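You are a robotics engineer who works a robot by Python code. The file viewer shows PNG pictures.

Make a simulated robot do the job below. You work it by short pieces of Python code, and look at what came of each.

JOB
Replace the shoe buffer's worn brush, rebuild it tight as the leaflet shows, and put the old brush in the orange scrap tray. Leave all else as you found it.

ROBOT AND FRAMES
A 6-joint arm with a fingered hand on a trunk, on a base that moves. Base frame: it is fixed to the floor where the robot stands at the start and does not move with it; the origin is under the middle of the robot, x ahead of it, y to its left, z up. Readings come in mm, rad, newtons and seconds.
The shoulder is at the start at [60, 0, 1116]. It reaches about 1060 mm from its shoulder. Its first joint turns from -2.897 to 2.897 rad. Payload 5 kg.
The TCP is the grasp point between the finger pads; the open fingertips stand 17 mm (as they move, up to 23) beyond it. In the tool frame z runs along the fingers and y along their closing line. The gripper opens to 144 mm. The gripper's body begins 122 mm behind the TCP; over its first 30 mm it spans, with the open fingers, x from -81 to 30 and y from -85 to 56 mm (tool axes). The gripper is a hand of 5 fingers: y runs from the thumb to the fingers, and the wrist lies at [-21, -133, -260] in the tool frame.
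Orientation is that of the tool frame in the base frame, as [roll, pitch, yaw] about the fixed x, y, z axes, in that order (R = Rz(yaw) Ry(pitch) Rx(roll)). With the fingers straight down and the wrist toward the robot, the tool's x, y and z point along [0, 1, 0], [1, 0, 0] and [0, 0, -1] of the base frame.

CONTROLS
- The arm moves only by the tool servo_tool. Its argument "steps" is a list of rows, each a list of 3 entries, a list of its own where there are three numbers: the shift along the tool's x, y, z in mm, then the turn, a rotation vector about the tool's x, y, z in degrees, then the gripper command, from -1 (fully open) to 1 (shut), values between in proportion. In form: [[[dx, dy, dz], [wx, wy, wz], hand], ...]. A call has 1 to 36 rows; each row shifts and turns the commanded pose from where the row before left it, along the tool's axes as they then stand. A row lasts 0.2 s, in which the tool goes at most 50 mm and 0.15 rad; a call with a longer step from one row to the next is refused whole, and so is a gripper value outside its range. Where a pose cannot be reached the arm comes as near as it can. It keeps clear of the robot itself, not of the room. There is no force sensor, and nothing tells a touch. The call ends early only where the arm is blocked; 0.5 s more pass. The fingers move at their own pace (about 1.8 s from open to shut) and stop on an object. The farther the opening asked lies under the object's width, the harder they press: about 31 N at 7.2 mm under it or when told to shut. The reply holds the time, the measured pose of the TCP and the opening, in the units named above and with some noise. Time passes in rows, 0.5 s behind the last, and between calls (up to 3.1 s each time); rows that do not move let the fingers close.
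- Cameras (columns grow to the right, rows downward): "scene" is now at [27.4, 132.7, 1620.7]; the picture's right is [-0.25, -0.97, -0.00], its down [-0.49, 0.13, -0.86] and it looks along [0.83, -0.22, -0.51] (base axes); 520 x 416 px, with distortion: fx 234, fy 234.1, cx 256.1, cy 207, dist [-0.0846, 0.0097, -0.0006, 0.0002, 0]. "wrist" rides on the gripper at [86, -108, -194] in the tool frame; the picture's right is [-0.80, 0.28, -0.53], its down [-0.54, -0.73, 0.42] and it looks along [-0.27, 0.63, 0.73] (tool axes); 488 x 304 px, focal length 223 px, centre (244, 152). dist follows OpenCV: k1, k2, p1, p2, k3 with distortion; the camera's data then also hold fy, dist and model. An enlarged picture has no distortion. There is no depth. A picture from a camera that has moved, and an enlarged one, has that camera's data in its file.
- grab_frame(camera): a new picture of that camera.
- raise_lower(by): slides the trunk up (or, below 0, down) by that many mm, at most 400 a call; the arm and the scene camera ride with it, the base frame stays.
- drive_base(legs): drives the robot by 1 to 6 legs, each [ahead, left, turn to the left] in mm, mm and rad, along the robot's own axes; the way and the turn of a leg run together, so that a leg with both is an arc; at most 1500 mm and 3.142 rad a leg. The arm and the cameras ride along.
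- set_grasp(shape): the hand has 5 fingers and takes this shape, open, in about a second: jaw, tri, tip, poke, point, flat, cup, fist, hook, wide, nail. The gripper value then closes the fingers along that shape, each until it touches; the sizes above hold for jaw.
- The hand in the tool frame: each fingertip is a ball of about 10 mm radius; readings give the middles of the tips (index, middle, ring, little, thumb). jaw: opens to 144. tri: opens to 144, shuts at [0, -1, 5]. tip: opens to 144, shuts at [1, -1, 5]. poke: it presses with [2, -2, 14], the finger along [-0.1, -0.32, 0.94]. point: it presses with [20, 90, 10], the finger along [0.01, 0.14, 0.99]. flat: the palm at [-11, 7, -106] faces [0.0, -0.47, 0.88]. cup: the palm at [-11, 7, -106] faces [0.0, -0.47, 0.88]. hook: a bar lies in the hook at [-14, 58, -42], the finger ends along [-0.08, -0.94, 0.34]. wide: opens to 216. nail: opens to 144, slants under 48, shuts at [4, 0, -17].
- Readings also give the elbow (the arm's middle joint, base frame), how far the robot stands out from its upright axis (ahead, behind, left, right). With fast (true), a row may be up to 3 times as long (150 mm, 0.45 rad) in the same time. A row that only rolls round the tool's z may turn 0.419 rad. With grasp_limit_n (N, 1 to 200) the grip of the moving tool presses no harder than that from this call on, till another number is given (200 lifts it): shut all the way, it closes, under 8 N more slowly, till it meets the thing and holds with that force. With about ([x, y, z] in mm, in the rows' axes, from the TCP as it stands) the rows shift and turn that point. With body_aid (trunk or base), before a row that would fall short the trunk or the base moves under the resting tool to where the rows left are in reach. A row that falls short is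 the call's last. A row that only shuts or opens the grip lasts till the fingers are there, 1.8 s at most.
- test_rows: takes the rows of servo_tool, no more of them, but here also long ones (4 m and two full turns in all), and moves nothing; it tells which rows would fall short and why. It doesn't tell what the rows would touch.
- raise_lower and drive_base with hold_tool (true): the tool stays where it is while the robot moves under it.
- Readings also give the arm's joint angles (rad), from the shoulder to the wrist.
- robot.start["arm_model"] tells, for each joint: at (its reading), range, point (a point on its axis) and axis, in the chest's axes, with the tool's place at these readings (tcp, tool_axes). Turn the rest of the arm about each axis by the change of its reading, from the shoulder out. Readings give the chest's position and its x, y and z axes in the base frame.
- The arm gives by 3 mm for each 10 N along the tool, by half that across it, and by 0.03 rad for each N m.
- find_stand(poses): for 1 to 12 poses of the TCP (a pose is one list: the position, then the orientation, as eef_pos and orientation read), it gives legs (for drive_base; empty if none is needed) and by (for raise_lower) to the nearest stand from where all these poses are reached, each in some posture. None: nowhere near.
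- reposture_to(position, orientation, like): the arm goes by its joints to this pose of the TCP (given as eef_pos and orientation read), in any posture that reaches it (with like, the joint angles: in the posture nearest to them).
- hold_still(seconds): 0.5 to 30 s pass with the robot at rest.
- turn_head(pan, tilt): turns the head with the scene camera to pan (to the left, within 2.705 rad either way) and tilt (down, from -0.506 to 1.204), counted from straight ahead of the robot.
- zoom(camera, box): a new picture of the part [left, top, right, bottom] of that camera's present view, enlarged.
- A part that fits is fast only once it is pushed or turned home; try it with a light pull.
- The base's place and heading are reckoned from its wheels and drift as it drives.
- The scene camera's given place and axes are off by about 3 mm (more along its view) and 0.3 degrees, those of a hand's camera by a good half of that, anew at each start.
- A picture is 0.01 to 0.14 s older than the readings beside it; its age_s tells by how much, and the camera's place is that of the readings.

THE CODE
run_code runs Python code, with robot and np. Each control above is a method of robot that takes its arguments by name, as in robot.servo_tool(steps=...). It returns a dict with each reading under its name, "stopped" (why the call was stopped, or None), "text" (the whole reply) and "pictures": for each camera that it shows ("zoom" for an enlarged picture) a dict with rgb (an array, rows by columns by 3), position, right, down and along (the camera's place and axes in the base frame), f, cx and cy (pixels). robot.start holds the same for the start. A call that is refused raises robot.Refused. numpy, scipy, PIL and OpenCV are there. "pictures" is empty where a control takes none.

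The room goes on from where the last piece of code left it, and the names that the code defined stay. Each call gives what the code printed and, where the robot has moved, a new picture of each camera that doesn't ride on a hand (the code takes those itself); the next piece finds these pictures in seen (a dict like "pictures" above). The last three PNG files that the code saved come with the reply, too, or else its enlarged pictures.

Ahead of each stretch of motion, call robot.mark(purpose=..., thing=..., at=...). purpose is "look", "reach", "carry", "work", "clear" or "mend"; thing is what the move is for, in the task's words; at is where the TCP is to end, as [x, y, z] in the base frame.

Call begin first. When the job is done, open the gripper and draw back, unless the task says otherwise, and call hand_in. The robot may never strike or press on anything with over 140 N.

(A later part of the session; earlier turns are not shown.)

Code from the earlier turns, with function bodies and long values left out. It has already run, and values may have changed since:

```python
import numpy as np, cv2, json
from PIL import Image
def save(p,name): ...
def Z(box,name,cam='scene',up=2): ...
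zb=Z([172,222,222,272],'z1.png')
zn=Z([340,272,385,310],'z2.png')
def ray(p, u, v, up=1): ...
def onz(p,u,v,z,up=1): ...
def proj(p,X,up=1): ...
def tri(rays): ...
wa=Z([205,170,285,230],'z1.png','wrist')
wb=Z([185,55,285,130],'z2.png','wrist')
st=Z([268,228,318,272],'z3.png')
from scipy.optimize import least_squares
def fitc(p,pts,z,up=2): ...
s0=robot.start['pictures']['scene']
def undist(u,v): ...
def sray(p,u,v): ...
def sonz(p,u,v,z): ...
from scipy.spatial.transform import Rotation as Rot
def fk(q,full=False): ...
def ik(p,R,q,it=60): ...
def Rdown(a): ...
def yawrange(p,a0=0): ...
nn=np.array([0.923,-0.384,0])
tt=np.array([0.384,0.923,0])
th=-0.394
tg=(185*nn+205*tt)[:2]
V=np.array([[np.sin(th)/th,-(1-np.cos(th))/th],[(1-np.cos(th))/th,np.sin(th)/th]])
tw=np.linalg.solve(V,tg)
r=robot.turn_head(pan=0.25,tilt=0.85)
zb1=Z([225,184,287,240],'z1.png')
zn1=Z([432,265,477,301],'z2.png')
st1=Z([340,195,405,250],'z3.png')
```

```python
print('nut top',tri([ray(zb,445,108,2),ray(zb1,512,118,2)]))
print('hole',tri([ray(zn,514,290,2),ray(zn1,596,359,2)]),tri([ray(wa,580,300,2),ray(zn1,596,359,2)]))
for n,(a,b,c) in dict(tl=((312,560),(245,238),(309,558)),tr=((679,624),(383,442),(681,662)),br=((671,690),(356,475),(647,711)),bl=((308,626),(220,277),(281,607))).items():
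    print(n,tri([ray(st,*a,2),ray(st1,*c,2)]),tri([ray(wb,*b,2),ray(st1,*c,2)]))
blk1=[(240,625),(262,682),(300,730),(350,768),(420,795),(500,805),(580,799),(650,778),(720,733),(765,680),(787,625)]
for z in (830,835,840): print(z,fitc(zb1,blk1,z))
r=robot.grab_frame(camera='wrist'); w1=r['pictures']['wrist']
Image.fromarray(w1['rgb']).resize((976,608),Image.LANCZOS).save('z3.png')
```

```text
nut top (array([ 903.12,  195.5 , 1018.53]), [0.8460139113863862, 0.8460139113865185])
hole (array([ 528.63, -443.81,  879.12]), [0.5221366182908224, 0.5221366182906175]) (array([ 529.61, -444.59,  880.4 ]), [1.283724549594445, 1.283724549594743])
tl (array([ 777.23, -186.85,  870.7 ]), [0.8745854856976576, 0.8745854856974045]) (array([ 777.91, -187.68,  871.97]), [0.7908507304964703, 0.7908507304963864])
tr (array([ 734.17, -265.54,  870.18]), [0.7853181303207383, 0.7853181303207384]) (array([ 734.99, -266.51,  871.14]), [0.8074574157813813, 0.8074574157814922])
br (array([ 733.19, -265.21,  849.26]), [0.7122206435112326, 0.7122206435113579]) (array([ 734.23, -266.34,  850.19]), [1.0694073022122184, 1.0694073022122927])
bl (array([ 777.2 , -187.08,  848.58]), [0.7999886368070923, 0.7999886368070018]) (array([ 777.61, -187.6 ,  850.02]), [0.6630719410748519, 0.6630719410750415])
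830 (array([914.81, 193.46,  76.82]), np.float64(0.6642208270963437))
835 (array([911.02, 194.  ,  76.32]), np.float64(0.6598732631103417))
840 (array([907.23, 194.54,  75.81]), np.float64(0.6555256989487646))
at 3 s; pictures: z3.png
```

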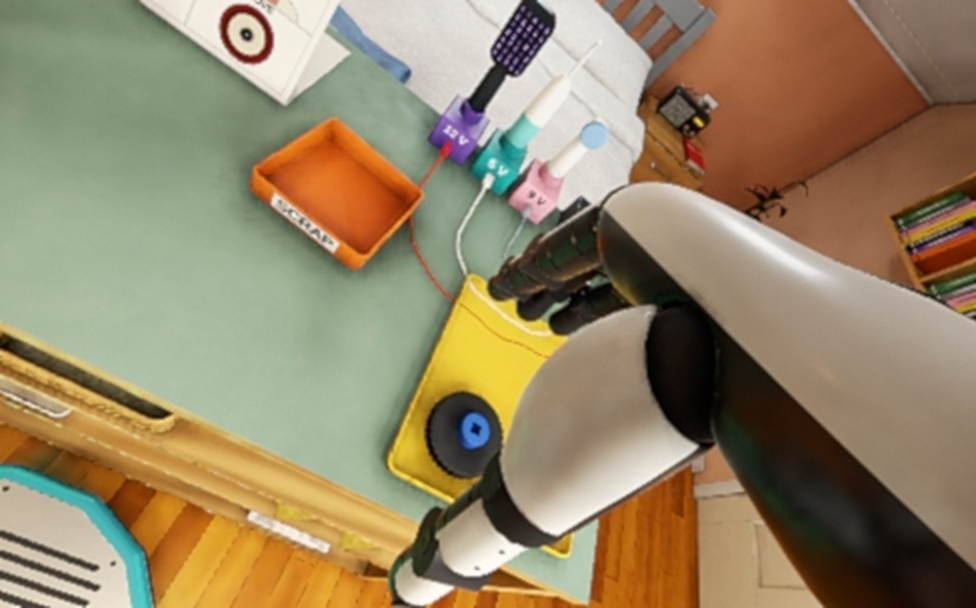

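```python
wa1=Z([194,192,274,242],'z1.png','wrist')
wb1=Z([115,55,225,140],'z2.png','wrist')
lf1=Z([243,115,358,210],'z3.png')
for p in (wa1,wb1): print({k:v for k,v in p.items() if k!='rgb'}, p['rgb'].shape)
```

```text
{'position': array([ 412.6, -176.7, 1325.2]), 'right': array([-0.04, -0.84,  0.53]), 'down': array([-0.88, -0.22, -0.42]), 'along': array([ 0.47, -0.49, -0.73]), 'f': 1353.7, 'cx': 304.8, 'cy': -243.2, 'age_s': 0.034} (304, 488, 3)
{'position': array([ 412.6, -176.7, 1325.2]), 'right': array([-0.04, -0.84,  0.53]), 'down': array([-0.88, -0.22, -0.42]), 'along': array([ 0.47, -0.49, -0.73]), 'f': 796.3, 'cx': 508.7, 'cy': 346.9, 'age_s': 0.034} (304, 488, 3)
at 3 s; pictures: z1.png, z2.png, z3.png
```

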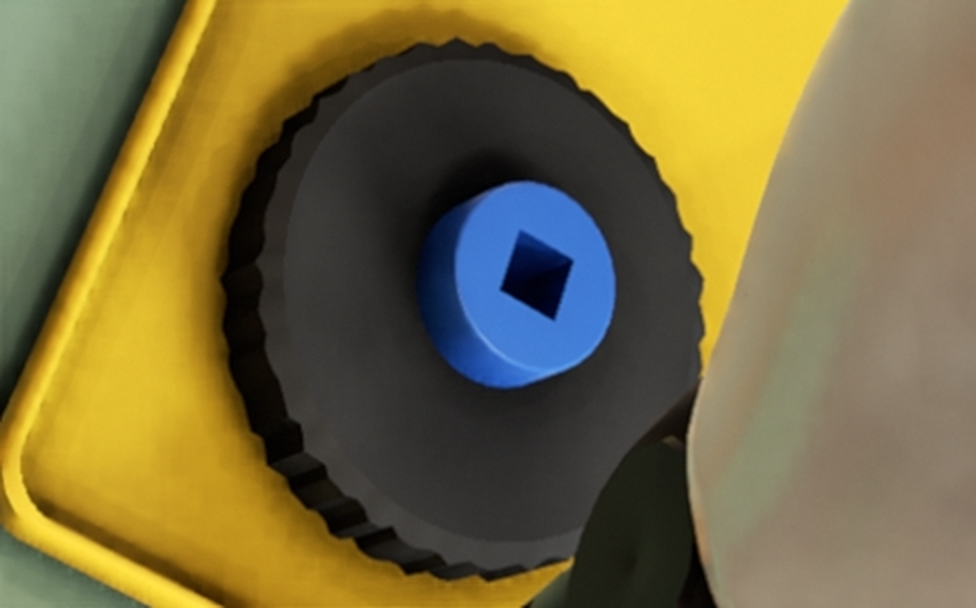

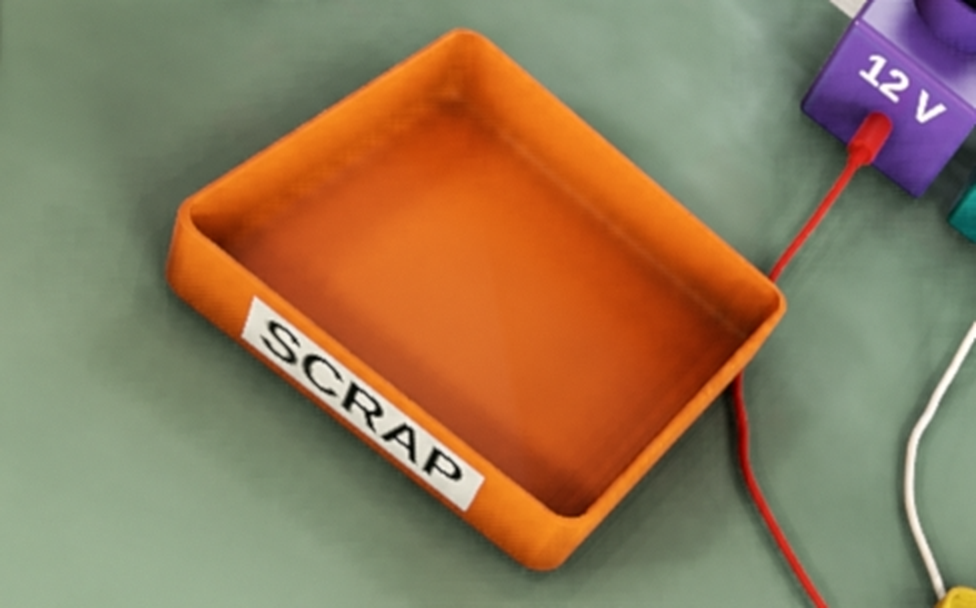

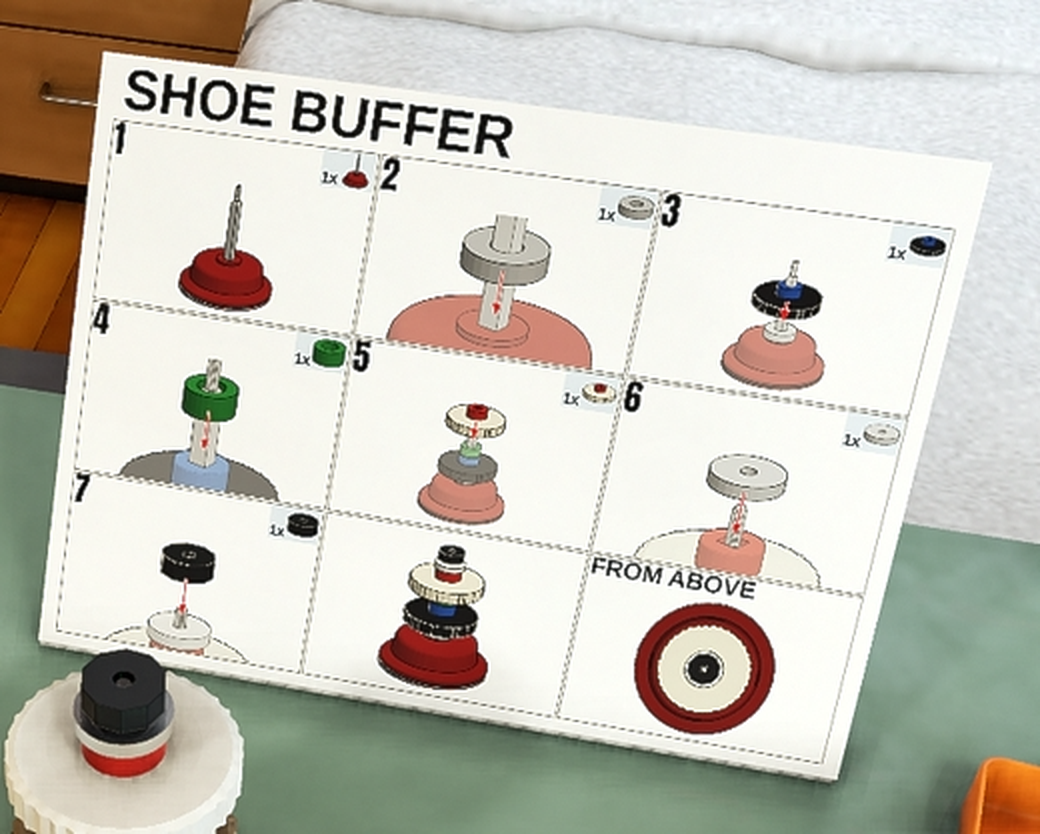

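```python
OBS=[] # (point name, pic, cam kind, stand, pose id, u, v)
def ob(n,p,kind,stand,pid,u,v): OBS.append((n,p,kind,stand,pid,u,v))
for n,(a,b,c,d) in dict(tl=((312,560),(245,238),(309,558),(255,296)),tr=((679,624),(383,442),(681,662),(485,477)),br=((671,690),(356,475),(647,711),(465,512)),bl=((308,626),(220,277),(281,607),(241,335))).items():
    ob(n,st,'s',0,'s0',*a);ob(n,wb,'w',0,'w0',*b);ob(n,st1,'s',1,'s1',*c);ob(n,wb1,'w',1,'w1',*d)
for i,(a,b,c,d) in enumerate([((472,260),(577,265),(542,316),(521,229)),((540,265),(608,302),(626,332),(574,260)),((556,319),(584,335),(652,402),(555,321)),((489,314),(550,297),(567,385),(500,288))]):
    n='h%d'%i; ob(n,zn,'s',0,'s0',*a);ob(n,wa,'w',0,'w0',*b);ob(n,zn1,'s',1,'s1',*c);ob(n,wa1,'w',1,'w1',*d)
ob('nut',zb,'s',0,'s0',445,108);ob('nut',zb1,'s',1,'s1',512,118)
def camR(p): return np.c_[p['right'],p['down'],p['along']]
def corr(p,e):
    R=camR(p); U,_,Vt=np.linalg.svd(R); R=U@Vt
    q=dict(p); R2=R@Rot.from_rotvec(e[3:]).as_matrix(); q['position']=np.array(p['position'])+R@e[:3]
    q['right'],q['down'],q['along']=R2.T; return q
def BA(extra=None,verbose=True):
    names=sorted({o[0] for o in OBS}); pids=sorted({o[4] for o in OBS})
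    X0=[tri([ray(o[1],o[5],o[6],2) for o in OBS if o[0]==n])[0] for n in names]
    sg=np.r_[3,3,5,[.0052]*3,1.7,1.7,2.5,[.003]*3,6,6,.008,np.tile([.6,.6,.6,.0012,.0012,.0012],len(pids))]
    def res(x):
        e=x[:len(sg)]*sg; P=x[len(sg):].reshape(-1,3); out=[x[:len(sg)]]
        for n,p,k,s,pid,u,v in OBS:
            j=15+6*pids.index(pid)
            q=corr(p,(e[:6] if k=='s' else e[6:12])+e[j:j+6]); X=P[names.index(n)]
            if s==0: X=Rot.from_rotvec([0,0,e[14]]).apply(X)+[e[12],e[13],0]
            out.append((proj(q,X,2)-[u,v])/1.2)
        if extra: out.append(extra(dict(zip(names,P))))
        return np.concatenate(out)
    s=least_squares(res,np.r_[np.zeros(len(sg)),np.ravel(X0)])
    C=np.linalg.inv(s.jac.T@s.jac); sd=np.sqrt(np.diag(C))[len(sg):].reshape(-1,3)
    e=s.x[:len(sg)]*sg; P=s.x[len(sg):].reshape(-1,3)
    if verbose:
        print('cost',s.cost,'scene',e[:3],np.degrees(e[3:6]),'wrist',e[6:9],np.degrees(e[9:12]),'odo',e[12:14],np.degrees(e[14]))
        for n,X,d in zip(names,P,sd): print(n,X,d)
    return e,dict(zip(names,P))
E,PP=BA(lambda P:np.array([P['tl'][2]-P['tr'][2],P['bl'][2]-P['br'][2],P['h0'][2]-P['h1'][2],P['h0'][2]-P['h2'][2],P['h0'][2]-P['h3'][2]])/0.2)
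```

```text
cost 12.90084649095045 scene [ 0.57 -1.19 -2.22] [ 0.09 -0.07  0.01] wrist [-0.74  0.13  0.49] [ 0.01  0.05 -0.02] odo [1.22 0.04] 0.20308840692281863
bl [ 781.32 -190.69  846.18] [3.96 2.65 4.9 ]
br [ 737.24 -269.83  846.17] [3.66 3.   4.9 ]
h0 [ 539.23 -446.22  875.89] [2.63 4.13 4.94]
h1 [ 534.42 -458.06  876.06] [2.62 4.22 4.95]
h2 [ 522.59 -453.27  875.94] [2.55 4.17 4.95]
h3 [ 527.45 -441.41  875.72] [2.56 4.08 4.94]
nut [ 907.84  194.45 1018.1 ] [5.27 2.8  4.56]
tl [ 782.04 -191.02  867.56] [3.91 2.62 4.71]
tr [ 738.05 -270.08  867.51] [3.62 2.98 4.71]
at 3 s; pictures: none, as the robot has not moved
```

```python
def cs(p): return corr(p,E[:6])
def cw(p): return corr(p,E[6:12])
AXB=np.array([907.8,194.45])
def fitzr(p,pts,c=None,z0=950,up=2):
    c=AXB if c is None else c
    f=lambda q:np.linalg.norm(np.array([onz(p,u,v,q[0],up)[:2] for u,v in pts])-c,axis=1)-q[1]
    s=least_squares(f,[z0,30]); return s.x,np.abs(s.fun).max()
zt=Z([245,186,267,204],'z1.png')
im=Image.fromarray(zt['rgb']); a=np.array(im.resize((1040,834),Image.BICUBIC)).astype(float); Image.fromarray((255*(a/255)**0.6).astype(np.uint8)).save('z1.png')
print({k:v for k,v in zt.items() if k!='rgb'})
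p=cs(zb1)
print('blk',fitzr(p,blk1,z0=840))
print('white top inner',fitzr(p,[(325,245),(350,312),(420,360),(512,377),(600,360),(670,312),(701,240),(680,165),(350,165)],z0=970))
```

```text
{'position': array([ 335.9,  276. , 1593.9]), 'right': array([-0.15, -0.99, -0.  ]), 'down': array([-0.74,  0.11, -0.66]), 'along': array([ 0.65, -0.1 , -0.75]), 'f': 3034.0, 'cx': 261.2, 'cy': 363.9, 'age_s': 0.021}
blk (array([843.46,  75.82]), np.float64(0.99653948905069))
white top inner (array([979.42,  46.28]), np.float64(0.7698642377166678))
at 3 s; pictures: z1.png
```

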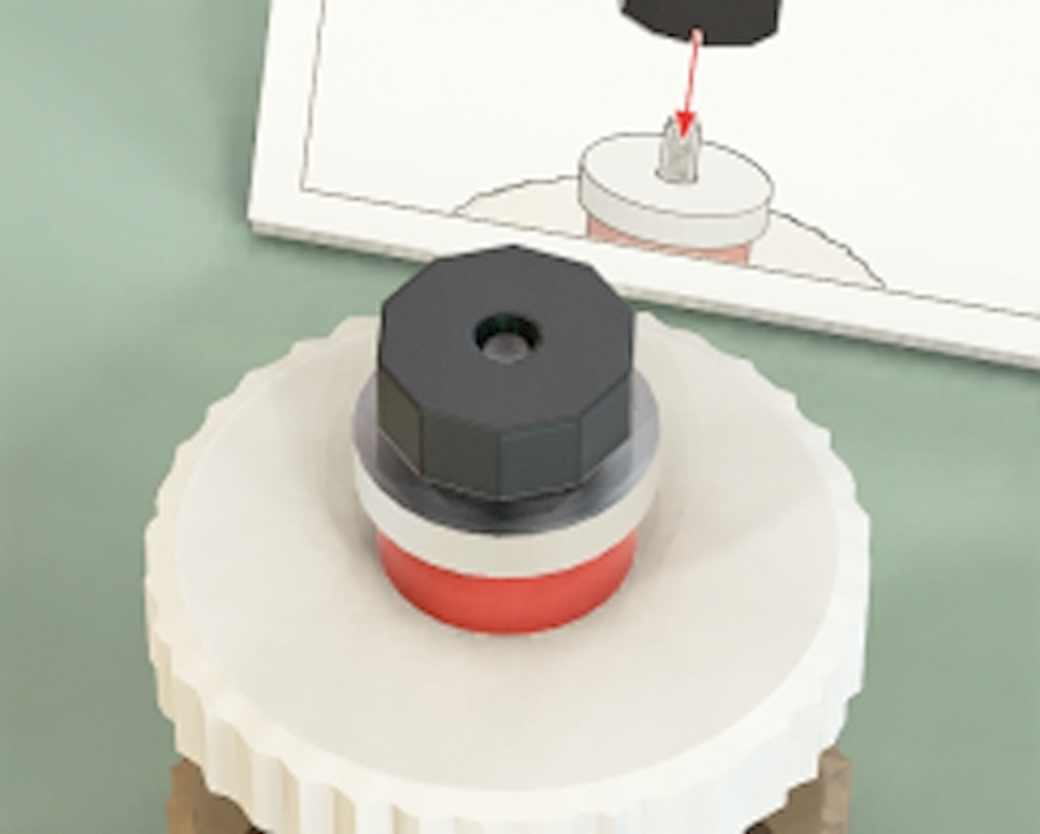

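```python
p=cs(zt)
nv=[(513,243),(592,263),(634,313),(631,373),(581,417),(500,429),(420,406),(378,358),(384,298),(436,256)]
print('nut top',fitzr(p,nv,z0=1018)); print(fitc(p,nv,1018.1))
V=np.array([onz(p,u,v,1018.1,2)[:2] for u,v in nv]);c=V.mean(0); print(c,np.degrees(np.arctan2(*(V-c).T[::-1]))%36)
print('nut bot',fitzr(p,[(378,428),(421,479),(499,501),(580,487),(629,441)],z0=1000))
print('washer top',fitzr(p,[(353,430),(375,482),(430,521),(505,535),(580,522),(635,484),(660,428),(645,378),(368,380)],z0=1000))
print('washer bot',fitzr(p,[(355,475),(380,528),(430,563),(505,577),(580,564),(630,530),(657,475)],z0=1000))
print('hub bot',fitzr(p,[(378,550),(400,596),(450,625),(505,634),(560,625),(610,596),(634,550)],z0=980))
p=cs(zb1)
print('white bot',fitzr(p,[(322,345),(362,400),(440,433),(512,441),(590,430),(660,398),(700,345)],z0=960))
print('brown top',fitzr(p,[(322,420),(360,478),(440,512),(512,522),(590,512),(660,478),(705,420)],z0=930))
print('brown bot',fitzr(p,[(330,480),(365,530),(440,562),(512,569),(590,558),(660,522),(695,480)],z0=920))
```

```text
nut top (array([1018.49,   17.88]), np.float64(0.3917688256820071))
(array([908.2 , 194.49,  17.89]), np.float64(0.38791367521874776))
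[908.19 194.54] [25.06 23.71 23.28 22.2  24.32 24.8  22.8  23.79 22.63 24.18]
nut bot (array([1004.86,   17.97]), np.float64(0.30134277738289583))
washer top (array([1001.4 ,   20.91]), np.float64(0.3222392311362938))
washer bot (array([992.98,  20.81]), np.float64(0.3502905758802797))
hub bot (array([978.44,  18.02]), np.float64(0.5311961941691763))
white bot (array([959.88,  50.39]), np.float64(1.5351892191098813))
brown top (array([930.8 ,  51.83]), np.float64(1.5215195562276875))
brown bot (array([912.01,  52.  ]), np.float64(1.9772776399770038))
at 3 s; pictures: none, as the robot has not moved
```

```python
def Rof(r): return Rot.from_euler('xyz',r['orientation']).as_matrix()
def head(R): return np.degrees(np.arctan2(R[1,1],R[0,1]))
robot.mark(purpose='reach',thing="shoe buffer's nut",at=[908,194.5,1075])
r=robot.set_grasp(shape='tri'); print(r['text'])
LAST=r
CP=np.array(r['eef_pos'],float); CR=Rof(r); G=-1.0
def gof(w): return float(np.clip(1-w/72,-1,1))
def rows_from(poses,P=None,R=None):
    P=CP.copy() if P is None else P; R=CR.copy() if R is None else R; rows=[]
    for p,Rn,g in poses:
        d=R.T@(p-P); w=Rot.from_matrix(R.T@Rn).as_rotvec(degrees=True)
        rows.append([[round(float(x),3) for x in d],[round(float(x),4) for x in w],round(float(g),4)]); P=np.array(p,float);R=Rn
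    return rows
from scipy.interpolate import PchipInterpolator
def path(wps,v=40,w=7.5,ease=True,nmin=1,start=None):
    """wps: list of (pos, heading deg, grip); smooth path from the commanded pose"""
    s0=start or (CP,CA,G)
    K=np.array([[*s0[0],s0[1],s0[2]]]+[[*p,a,g] for p,a,g in wps],float)
    d=np.maximum(np.maximum(np.linalg.norm(np.diff(K[:,:3],axis=0),axis=1)/v,np.abs(np.diff(K[:,3]))/w),1e-3)
    T=np.r_[0,np.cumsum(d)]; f=PchipInterpolator(T,K)
    n=max(nmin,int(np.ceil(T[-1])))
    while True:
        u=np.linspace(0,1,n+1)
        if ease and n>3:
            k=np.minimum(np.arange(1,n+1),np.arange(n,0,-1)); wt=np.minimum(1,k/2.5); u=np.r_[0,np.cumsum(wt)]/wt.sum()
        Q=f(u*T[-1])
        if np.linalg.norm(np.diff(Q[:,:3],axis=0),axis=1).max()<=min(49,v*1.2) and np.abs(np.diff(Q[:,3])).max()<=w*1.12: break
        n+=1
    return [(q[:3],q[3],q[4]) for q in Q[1:]]
CA=head(CR); print(CA)
J1=np.array(r['chest position'])+60*np.array(r['chest axes'][0]); 
bear=np.degrees(np.arctan2(*(AXB-J1[:2])[::-1])); print('bearing',bear,np.linalg.norm(AXB-J1[:2]))
def sim(pa,q=None,show=False):
    r=LAST; C=np.array(r['chest axes']).T; c=np.array(r['chest position']); q=np.array(r['joint angles'],float) if q is None else q; mx=0
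    for p,a,g in pa:
        q2,ok,sv=ik(C.T@(p-c),C.T@Rdown(a),q); dq=np.abs(q2-q).max(); mx=max(mx,dq); q=q2
        if show or not ok: print(p,round(a,1),q,ok,round(sv,3),round(dq,2))
    return q,mx
pa=path([(np.array([720,-30,1140]),-48,-0.4),(np.array([908,194.5,1075]),-75,0.0)])
print(len(pa),sim(pa,show=True))
print(robot.test_rows(steps=rows_from([(p,Rdown(a),g) for p,a,g in pa]))['text'])
```

```text
clock: 4.3
eef_pos: [480.5, -296.8, 1130.8]
orientation: [-3.141, 0.0, 1.176]
opening: 142.3
shape: tri
fingertips: [[11.1, 80.4, 4.9], [-12.6, 81.9, 6.1], [-36.4, -10.2, -73.1], [-52.1, -13.5, -80.3], [0.7, -83.6, 2.7]]
joint angles: [1.068, -0.22, 0.0, 2.079, 0.319, 1.222, -1.676]
elbow: [306.8, 134.4, 1469.7]
trunk travel left (down, up): [-525.0, 65.0]
robot x, y, heading: [255.1, 118.0, -0.394]
stands out: [477.0, 319.0, 319.0, 388.0]
chest position: [255.2, 120.8, 1116.4]
chest axes: [[0.9233, -0.3842, -0.0001], [0.3842, 0.9233, 0.0002], [0.0, -0.0002, 1.0]]
head pan, tilt: [0.248, 0.852]
-22.620163292615196
bearing 9.197792010526305 604.9805828355155
[ 492.29 -284.11 1132.05] -23.7 [ 1.03 -0.26  0.    2.11  0.32  1.19 -1.61] True 0.375 0.06
[ 515.75 -258.73 1134.21] -25.8 [ 0.94 -0.34  0.    2.17  0.3   1.12 -1.46] True 0.342 0.15
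[ 544.87 -226.98 1136.31] -28.6 [ 0.81 -0.42  0.    2.23  0.25  1.03 -1.23] True 0.301 0.23
[ 573.76 -195.2  1137.82] -31.5 [ 0.66 -0.49  0.    2.27  0.16  0.95 -0.95] True 0.264 0.28
[ 602.42 -163.4  1138.86] -34.5 [ 0.48 -0.53  0.    2.3   0.01  0.88 -0.63] True 0.236 0.33
[ 630.86 -131.57 1139.5 ] -37.6 [ 0.29 -0.54  0.    2.31 -0.2   0.85 -0.27] True 0.224 0.36
[ 659.08  -99.72 1139.84] -40.7 [ 0.1  -0.53  0.    2.3  -0.42  0.87  0.08] True 0.233 0.35
[ 687.07  -67.84 1139.97] -44.0 [-0.07 -0.48  0.    2.26 -0.62  0.93  0.39] True 0.26 0.3
[ 714.85  -35.94 1140.  ] -47.4 [-0.23 -0.41  0.    2.21 -0.78  1.01  0.63] True 0.3 0.24
[ 742.4    -4.02 1138.75] -50.8 [-0.36 -0.32  0.    2.15 -0.89  1.11  0.81] True 0.345 0.19
[ 769.71   27.93 1134.07] -54.4 [-0.47 -0.22  0.    2.07 -0.98  1.2   0.96] True 0.39 0.15
[ 796.79   59.91 1126.47] -58.1 [-0.55 -0.11  0.    1.99 -1.03  1.28  1.08] True 0.412 0.12
[ 823.63   91.91 1116.48] -62.0 [-0.63  0.01  0.    1.89 -1.08  1.37  1.18] True 0.4 0.12
[ 850.25  123.94 1104.67] -65.9 [-0.68  0.13  0.    1.77 -1.11  1.46  1.26] True 0.382 0.12
[ 876.63  156.   1091.59] -70.0 [-0.73  0.26  0.    1.64 -1.13  1.55  1.31] True 0.357 0.13
[ 897.58  181.66 1080.59] -73.3 [-0.76  0.37  0.    1.52 -1.15  1.63  1.34] True 0.333 0.12
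[ 908.   194.5 1075. ] -75.0 [-0.78  0.43  0.    1.45 -1.16  1.68  1.35] True 0.319 0.07
17 (array([-0.78,  0.43,  0.  ,  1.45, -1.16,  1.68,  1.35]), np.float64(0.35882993906635025))
would fall short: row 4, 5, 6, 7, 8, 9, 10, 11, 12, 13, 14, 15, 16, 17 (row 4: the arm would meet the robot's body; short by 35.0 mm and 0.035 rad; another posture of the arm reaches the last pose; with body_aid the robot looks for a place from which the rows are in reach)
fingertips at the last pose, as now bent (base frame): [[940.0, 118.0, 1069.0], [917.0, 111.0, 1068.0], [870.0, 195.0, 1147.0], [854.0, 193.0, 1155.0], [886.0, 274.0, 1071.0]]
at 4 s; pictures: scene
```

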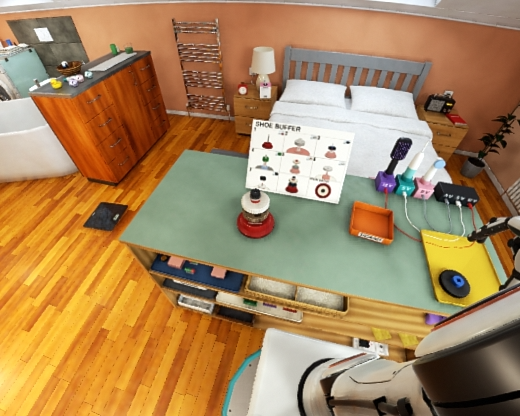

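```python
def pol(b,r,z): return np.array([J1[0]+r*np.cos(np.radians(b)),J1[1]+r*np.sin(np.radians(b)),z])
def R2(pa): return rows_from([(p,Rdown(a),g) for p,a,g in pa])
pa=path([(pol(-42,530,1140),-35,-0.6),(pol(-15,580,1130),-55,-0.3),(np.array([908,194.5,1075]),-75,0.0)])
print(len(pa),sim(pa))
print(robot.test_rows(steps=R2(pa))['text'])
N=np.array([908,194.5,1013])
for a0,a1 in [(-75,105),(-100,115)]:
    t=[(pol(-42,530,1140),-35,0),(pol(-15,580,1130),-55,0),(np.array([908,194.5,1075]),a0,0),(N,a0,0)]+[(N,a,0) for a in np.linspace(a0,a1,13)[1:]]
    print(robot.test_rows(steps=R2(t))['text'])
sim([(np.array([908,194.5,1075]),-75,0)]+[(N,a,0) for a in range(-75,120,10)],q=sim(pa)[0],show=True)
```

```text
20 (array([-0.78,  0.43,  0.  ,  1.45, -1.16,  1.68,  1.35]), np.float64(0.2616792034553365))
every row is in reach
fingertips at the last pose, as now bent (base frame): [[940.0, 118.0, 1070.0], [917.0, 111.0, 1069.0], [870.0, 195.0, 1147.0], [854.0, 193.0, 1155.0], [886.0, 274.0, 1071.0]]
every row is in reach
fingertips at the last pose, as now bent (base frame): [[875.0, 269.0, 1008.0], [899.0, 276.0, 1007.0], [946.0, 192.0, 1086.0], [962.0, 195.0, 1094.0], [929.0, 113.0, 1010.0]]
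every row is in reach
fingertips at the last pose, as now bent (base frame): [[863.0, 262.0, 1008.0], [885.0, 273.0, 1007.0], [945.0, 199.0, 1086.0], [961.0, 204.0, 1094.0], [943.0, 118.0, 1010.0]]
[ 908.   194.5 1075. ] -75 [-0.78  0.43  0.    1.45 -1.16  1.68  1.35] True 0.319 0.0
[ 908.   194.5 1013. ] -75 [-0.78  0.48  0.    1.53 -1.12  1.54  1.49] True 0.336 0.14
[ 908.   194.5 1013. ] -65 [-0.77  0.42  0.    1.63 -1.1   1.38  1.44] True 0.352 0.16
[ 908.   194.5 1013. ] -55 [-0.76  0.36  0.    1.71 -1.08  1.22  1.37] True 0.359 0.16
[ 908.   194.5 1013. ] -45 [-0.74  0.3   0.    1.79 -1.05  1.06  1.29] True 0.35 0.16
[ 908.   194.5 1013. ] -35 [-0.71  0.26  0.    1.85 -1.    0.9   1.18] True 0.319 0.16
[ 908.   194.5 1013. ] -25 [-0.67  0.22  0.    1.9  -0.92  0.74  1.03] True 0.273 0.16
[ 908.   194.5 1013. ] -15 [-0.63  0.19  0.    1.93 -0.77  0.6   0.81] True 0.226 0.22
[ 908.   194.5 1013. ] -5 [-0.58  0.18  0.    1.95 -0.54  0.48  0.48] True 0.188 0.33
[ 908.   194.5 1013. ] 5 [-0.53  0.18  0.    1.95 -0.19  0.43  0.01] True 0.169 0.47
[ 908.   194.5 1013. ] 15 [-0.48  0.19  0.    1.93  0.16  0.45 -0.51] True 0.178 0.52
[ 908.   194.5 1013. ] 25 [-0.44  0.22  0.    1.9   0.39  0.55 -0.94] True 0.212 0.43
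[ 908.   194.5 1013. ] 35 [-0.4   0.26  0.    1.85  0.49  0.68 -1.26] True 0.258 0.32
[ 908.   194.5 1013. ] 45 [-0.37  0.3   0.    1.79  0.51  0.83 -1.51] True 0.306 0.25
[ 908.   194.5 1013. ] 55 [-0.35  0.36  0.    1.71  0.49  0.99 -1.71] True 0.345 0.21
[ 908.   194.5 1013. ] 65 [-0.33  0.41  0.    1.63  0.43  1.14 -1.9 ] True 0.36 0.18
[ 908.   194.5 1013. ] 75 [-0.33  0.48  0.    1.54  0.36  1.3  -2.07] True 0.357 0.17
[ 908.   194.5 1013. ] 85 [-0.33  0.54  0.    1.44  0.27  1.46 -2.23] True 0.343 0.16
[ 908.   194.5 1013. ] 95 [-0.34  0.61  0.    1.33  0.17  1.63 -2.39] True 0.323 0.16
[ 908.   194.5 1013. ] 105 [-0.35  0.68  0.    1.22  0.06  1.79 -2.56] True 0.297 0.17
[ 908.   194.5 1013. ] 115 [-0.37  0.74  0.    1.11 -0.07  1.96 -2.74] True 0.266 0.18
at 4 s; pictures: scene
```

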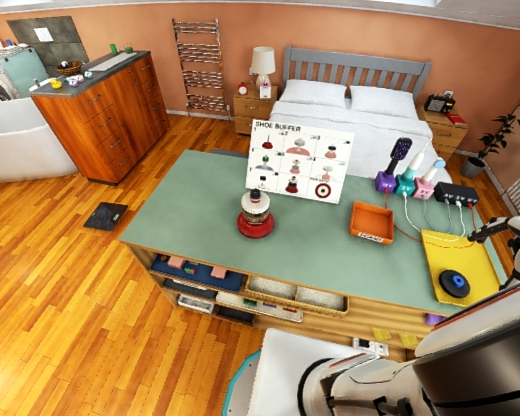

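```python
def short(r):
    R=Rof(r); print('t',r['clock'],'pos',r['eef_pos'],'err',np.array(r['eef_pos'])-CP,'head %.2f'%head(R),'rot err',Rot.from_matrix(R@CR.T).as_rotvec(degrees=True),'open',r['opening'],'stopped',r['stopped'])
    ft=np.array(r['fingertips']); print(' tips i,m,t',ft[0],ft[1],ft[4],' q',r['joint angles'])
def go(pa,tilt=None,**kw):
    global CP,CR,CA,G,LAST
    for i in range(0,len(pa),36):
        ch=pa[i:i+36]
        poses=[(p,(Rdown(a) if tilt is None else tilt@Rdown(a)),g) for p,a,g in ch]
        r=robot.servo_tool(steps=rows_from(poses),**kw); LAST=r
        CP=np.array(poses[-1][0],float);CR=poses[-1][1];CA=ch[-1][1];G=ch[-1][2]
        short(r)
        if r['stopped']: print(r['text']); break
    return r
robot.mark(purpose='reach',thing="shoe buffer's nut",at=[908,194.5,1060])
r=robot.raise_lower(by=-100); LAST=r; print(r['text'])
CP=np.array(r['eef_pos'],float); CR=Rof(r); CA=head(CR)
zb2=Z([225,168,287,228],'z1.png')
pa=path([(pol(-42,535,1070),-35,-0.6),(pol(-18,580,1095),-50,-0.3),(pol(-3,600,1095),-62,-0.1)])
print(len(pa),sim(pa)); t=robot.test_rows(steps=R2(pa))['text']; print(t)
if t.startswith('every'):
    r=go(pa)
    w2=robot.grab_frame(camera='wrist')['pictures']['wrist']; Image.fromarray(w2['rgb']).resize((976,608),Image.LANCZOS).save('z2.png')
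    print(proj(w2,[908,194.5,1018]))
```

```text
clock: 6.1
eef_pos: [480.7, -298.2, 1030.8]
orientation: [-3.141, 0.0, 1.178]
opening: 142.3
shape: tri
fingertips: [[12.6, 80.8, 5.0], [-12.6, 81.9, 6.1], [-34.6, -11.1, -78.8], [-52.2, -11.1, -88.2], [0.7, -83.6, 2.7]]
joint angles: [1.066, -0.216, 0.0, 2.08, 0.323, 1.218, -1.677]
elbow: [305.6, 135.1, 1372.3]
trunk travel left (down, up): [-425.0, 165.0]
robot x, y, heading: [255.1, 118.0, -0.394]
stands out: [478.0, 319.0, 319.0, 389.0]
chest position: [254.1, 120.9, 1018.1]
chest axes: [[0.9233, -0.3842, -0.0001], [0.3842, 0.9233, 0.0002], [0.0, -0.0003, 1.0]]
head pan, tilt: [0.248, 0.852]
16 (array([-0.54,  0.21,  0.  ,  1.46, -1.08,  1.53,  0.9 ]), np.float64(0.226445434952166))
every row is in reach
fingertips at the last pose, as now bent (base frame): [[959.0, 0.0, 1090.0], [937.0, -13.0, 1089.0], [874.0, 59.0, 1174.0], [859.0, 51.0, 1183.0], [871.0, 139.0, 1092.0]]
t 9.7 pos [912.8, 65.9, 1095.7] err [ 3.02 -0.45  0.7 ] head -62.15 rot err [-0.16 -0.15 -0.15] open 79.6 stopped None
 tips i,m,t [12.7 50.3  5.9] [-12.   49.5   5.4] [ -0.2 -51.4   5.3]  q [-0.538, 0.213, 0.0, 1.452, -1.082, 1.532, 0.902]
[108.61 303.05]
at 10 s; pictures: scene, z1.png, z2.png
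```

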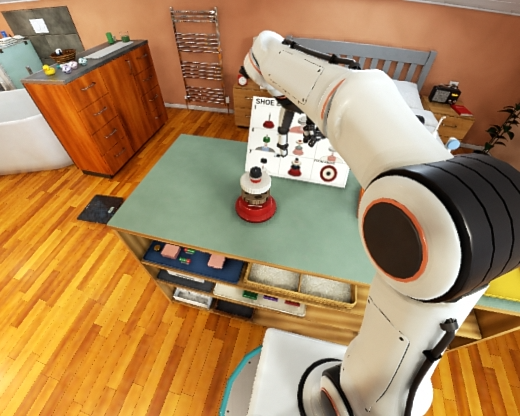

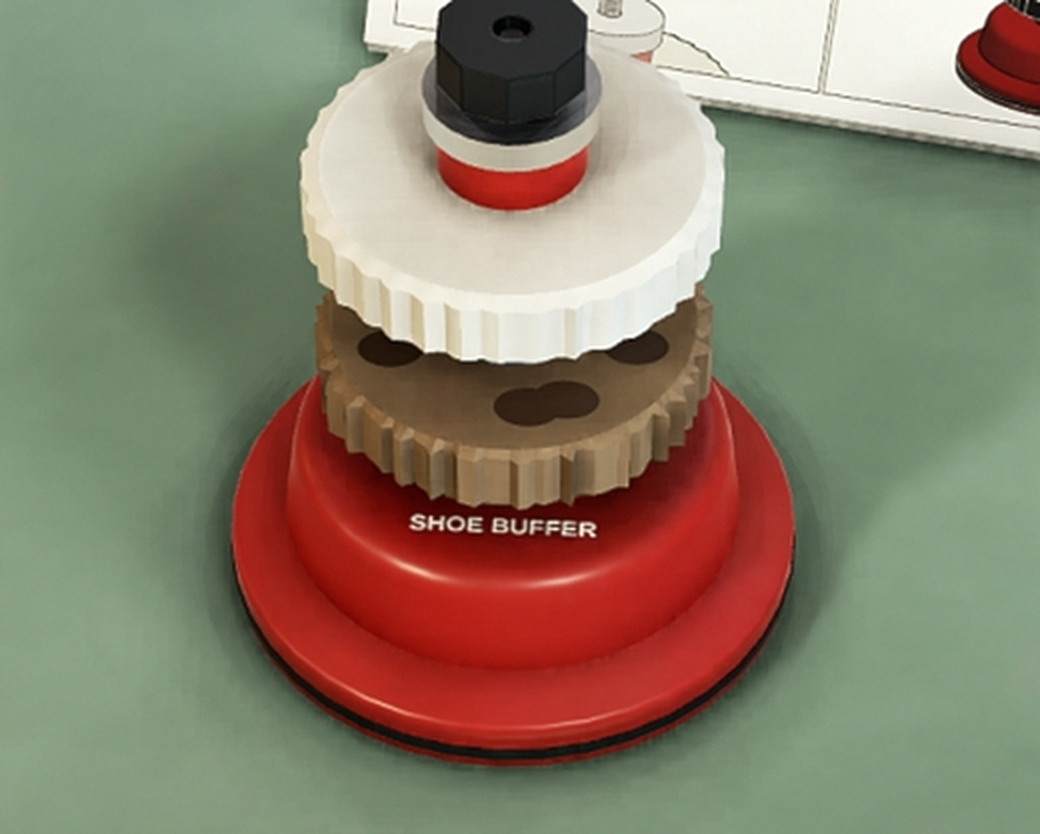

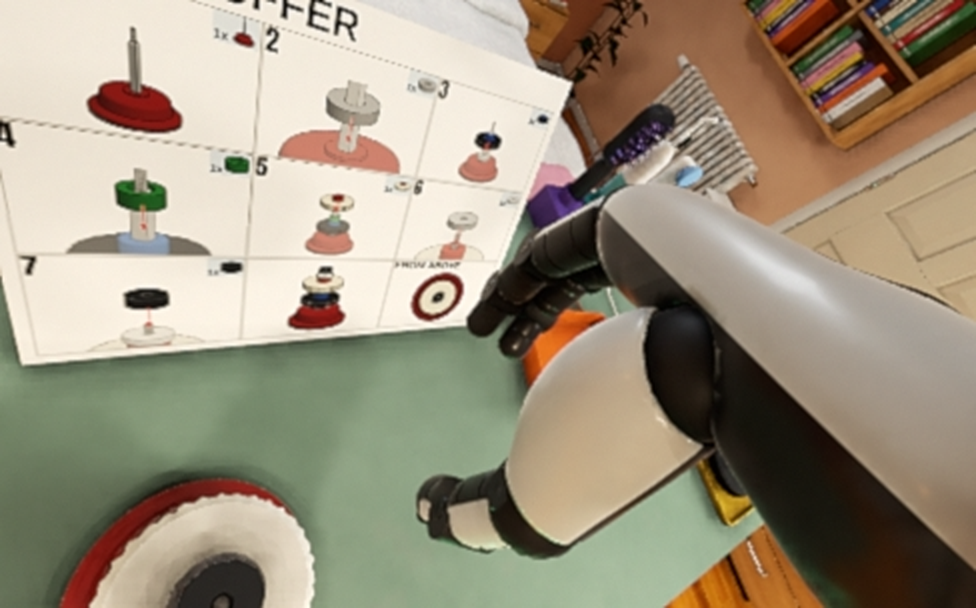

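```python
print(r['text'])
wn2=Z([70,254,150,304],'z1.png','wrist')
wl2=Z([0,0,220,140],'z2.png','wrist')
sn2=Z([236,160,276,192],'z3.png')
print({k:v for k,v in wn2.items() if k!='rgb'})
def fkb(r):
    C=np.array(r['chest axes']).T; c=np.array(r['chest position']); P,R=fk(np.array(r['joint angles'])); return c+C@P
print(fkb(r))
```

```text
clock: 9.7
eef_pos: [912.8, 65.9, 1095.7]
orientation: [3.138, -0.001, 0.486]
opening: 79.6
shape: tri
fingertips: [[12.7, 50.3, 5.9], [-12.0, 49.5, 5.4], [-36.3, -9.8, -78.9], [-51.6, -12.0, -87.6], [-0.2, -51.4, 5.3]]
joint angles: [-0.538, 0.213, 0.0, 1.452, -1.082, 1.532, 0.902]
elbow: [422.0, 113.9, 1356.2]
joints allow a turn about the tool's z of: [0.873, -2.793]
trunk travel left (down, up): [-425.0, 165.0]
robot x, y, heading: [255.1, 118.0, -0.394]
stands out: [707.0, 319.0, 368.0, 319.0]
chest position: [254.7, 121.8, 1018.0]
chest axes: [[0.9232, -0.3842, -0.001], [0.3842, 0.9232, -0.0011], [0.0013, 0.0006, 1.0]]
head pan, tilt: [0.248, 0.852]
{'position': array([ 938.1,  202.7, 1289.5]), 'right': array([-0.57, -0.62,  0.53]), 'down': array([-0.82,  0.39, -0.43]), 'along': array([ 0.06, -0.68, -0.73]), 'f': 1353.7, 'cx': 1058.7, 'cy': -620.2, 'age_s': 0.044}
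[ 911.89   65.85 1095.67]
at 10 s; pictures: z1.png, z2.png, z3.png
```

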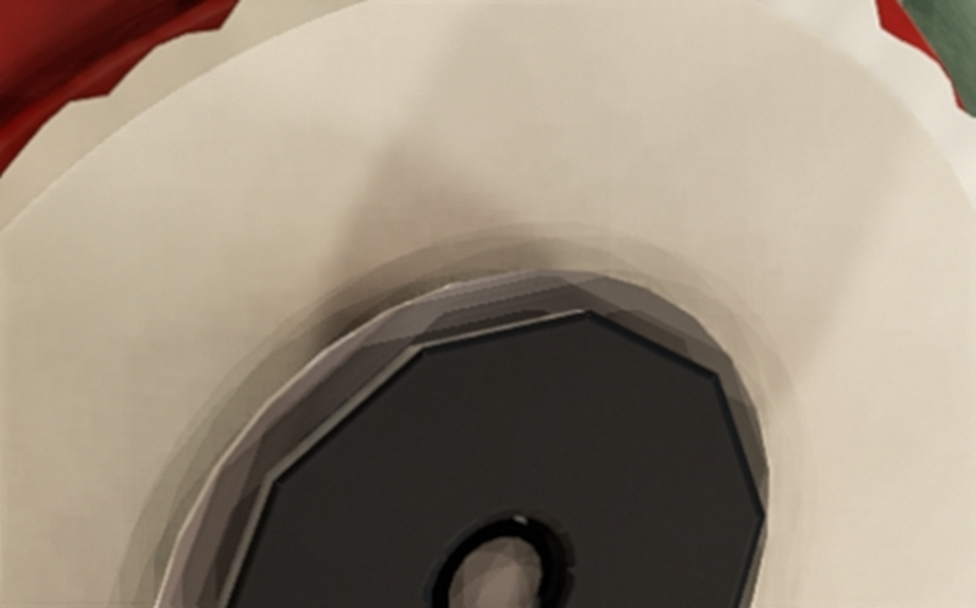

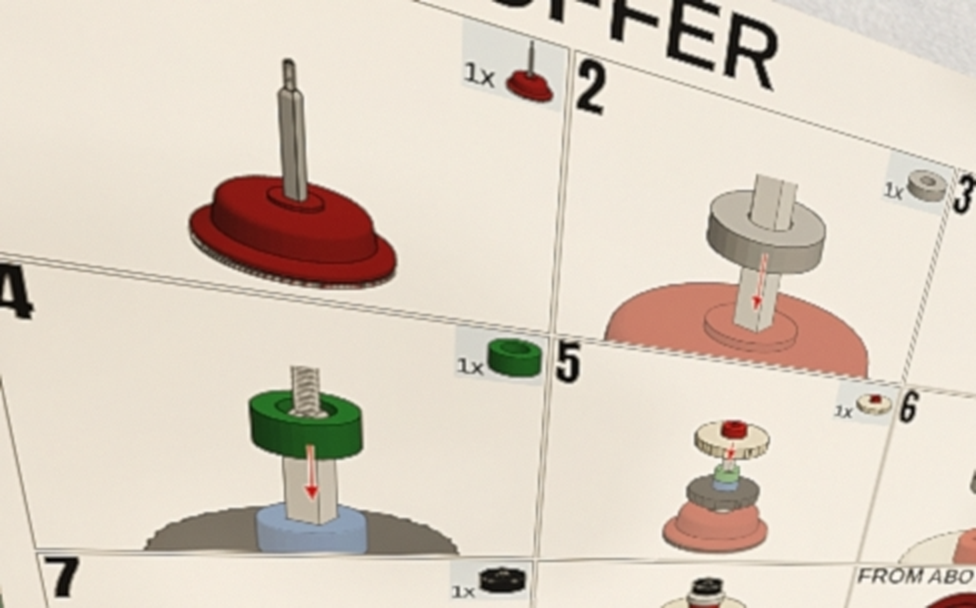

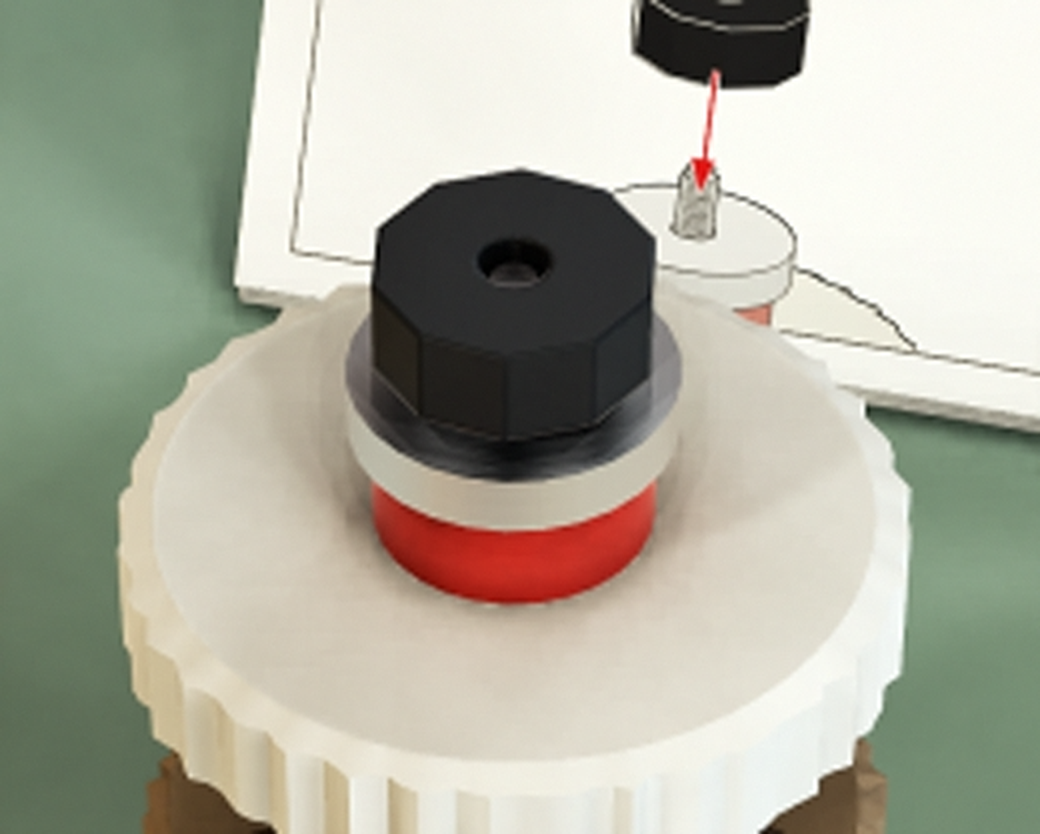

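```python
nv2=[(521,168),(611,186),(656,238),(652,295),(595,340),(507,352),(420,331),(371,284),(379,226),(436,183)]
V3=np.array([onz(cs(zt),u,v,1018.1,2) for u,v in nv])
print(proj(cw(wn2),V3,2))
wv=[(275,483),(423,350),(587,311),(717,373),(764,516)]
pr=proj(cw(wn2),V3,2)
for i in range(10):
    ob('n%d'%i,zt,'s',1,'s1',*nv[i]); ob('n%d'%i,sn2,'s',1,'s2',*nv2[i])
for u,v in wv:
    i=int(np.argmin(np.linalg.norm(pr-[u,v],axis=1))); print(i); ob('n%d'%i,wn2,'w',1,'w2',u,v)
ob('nut',sn2,'s',1,'s2',515,262)
def ex(P):
    c=np.mean([P['n%d'%i] for i in range(10)],0)
    return np.r_[np.array([P['tl'][2]-P['tr'][2],P['bl'][2]-P['br'][2],P['h0'][2]-P['h1'][2],P['h0'][2]-P['h2'][2],P['h0'][2]-P['h3'][2]])/0.2,[(P['n%d'%i][2]-c[2])/0.1 for i in range(10)],(P['nut']-c)/0.2]
E,PP=BA(ex)
```

```text
[[393.99 363.99]
 [567.52 321.3 ]
 [691.44 392.21]
 [741.54 536.6 ]
 [692.33 703.33]
 [549.97 841.89]
 [363.46 899.21]
 [222.54 836.7 ]
 [173.71 670.56]
 [245.56 491.85]]
9
0
1
2
3
cost 36.632743588093454 scene [ 1.07 -0.56 -1.57] [ 0.07 -0.02  0.  ] wrist [-0.66  0.27  0.3 ] [-0.07  0.1  -0.  ] odo [0.94 0.23] 0.1631113770371347
bl [ 780.13 -191.5   846.66] [1.45 1.83 2.68]
br [ 736.13 -270.52  846.66] [1.38 1.93 2.69]
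h0 [ 538.14 -446.22  877.02] [1.44 2.53 3.06]
h1 [ 533.34 -458.04  877.19] [1.44 2.57 3.07]
h2 [ 521.54 -453.25  877.07] [1.44 2.55 3.06]
h3 [ 526.39 -441.42  876.85] [1.43 2.51 3.06]
n0 [ 924.55  189.67 1017.43] [1.37 1.61 2.28]
n1 [ 919.22  179.86 1017.46] [1.36 1.59 2.28]
n2 [ 909.01  175.29 1017.37] [1.35 1.57 2.27]
n3 [ 898.01  177.61 1017.42] [1.34 1.57 2.27]
n4 [ 890.79  185.7  1017.43] [1.35 1.59 2.28]
n5 [ 890.16  196.58 1017.43] [1.36 1.61 2.28]
n6 [ 895.73  206.46 1017.43] [1.37 1.63 2.28]
n7 [ 905.36  211.02 1017.42] [1.39 1.64 2.28]
n8 [ 916.33  208.67 1017.41] [1.39 1.65 2.28]
n9 [ 923.29  200.64 1017.46] [1.37 1.63 2.28]
nut [ 907.15  193.16 1017.31] [1.37 1.61 2.28]
tl [ 780.86 -191.81  868.  ] [1.42 1.81 2.62]
tr [ 736.96 -270.76  867.96] [1.35 1.91 2.62]
at 10 s; pictures: none, as the robot has not moved
```

```python
AXB=PP['nut'][:2].copy()
def A(z,dx=0,dy=0): return np.array([AXB[0]+dx,AXB[1]+dy,z])
def wz(X,name,half=40,cam='wrist',gamma=None):
    """enlarge around a base-frame point"""
    p=robot.grab_frame(camera=cam)['pictures'][cam]
    if cam=='wrist': u,v=proj(p,X); W,H=488,304
    else:
        Y=camR(p).T@(np.array(X)-p['position']); K=np.array([[234,0,256.1],[0,234.1,207],[0,0,1]]);D=np.array([-0.0846,0.0097,-0.0006,0.0002,0])
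        u,v=cv2.projectPoints(Y[None],np.zeros(3),np.zeros(3),K,D)[0][0,0]; W,H=520,416
    hh=half*H/W; u=np.clip(u,half,W-half); v=np.clip(v,hh,H-hh)
    z=Z([int(u-half),int(v-hh),int(u+half),int(v+hh)],name,cam)
    if gamma:
        a=np.array(Image.open(name)).astype(float); Image.fromarray((255*(a/255)**gamma).astype(np.uint8)).save(name)
    return z
robot.mark(purpose='reach',thing="shoe buffer's nut",at=[907,193,1017])
pa=path([(A(1075,0,-35),-72,0.1),(A(1040),-75,gof(62))],v=32)
r=go(pa)
wn3=wz(A(1017),'z1.png',45,gamma=0.7); sn3=wz(A(1017),'z2.png',25,'scene',gamma=0.7)
print(proj(cw(wn3),np.array([PP['n%d'%i] for i in range(10)]+[PP['nut']]),2))
```

```text
t 11.9 pos [907.0, 191.7, 1041.7] err [-0.15 -1.46  1.7 ] head -75.05 rot err [ 0.03 -0.23 -0.05] open 62.3 stopped None
 tips i,m,t [12.2 41.3  6.7] [-12.4  40.6   6.3] [  0.7 -42.4   4.6]  q [-0.773, 0.389, 0.0, 1.346, -1.213, 1.819, 1.196]
[[392.05 161.7 ]
 [478.6  132.97]
 [567.21 170.07]
 [628.27 255.37]
 [638.86 356.74]
 [591.94 439.36]
 [503.71 476.96]
 [410.43 446.25]
 [344.52 352.04]
 [340.71 245.34]
 [492.34 302.02]]
at 12 s; pictures: scene, z1.png, z2.png
```

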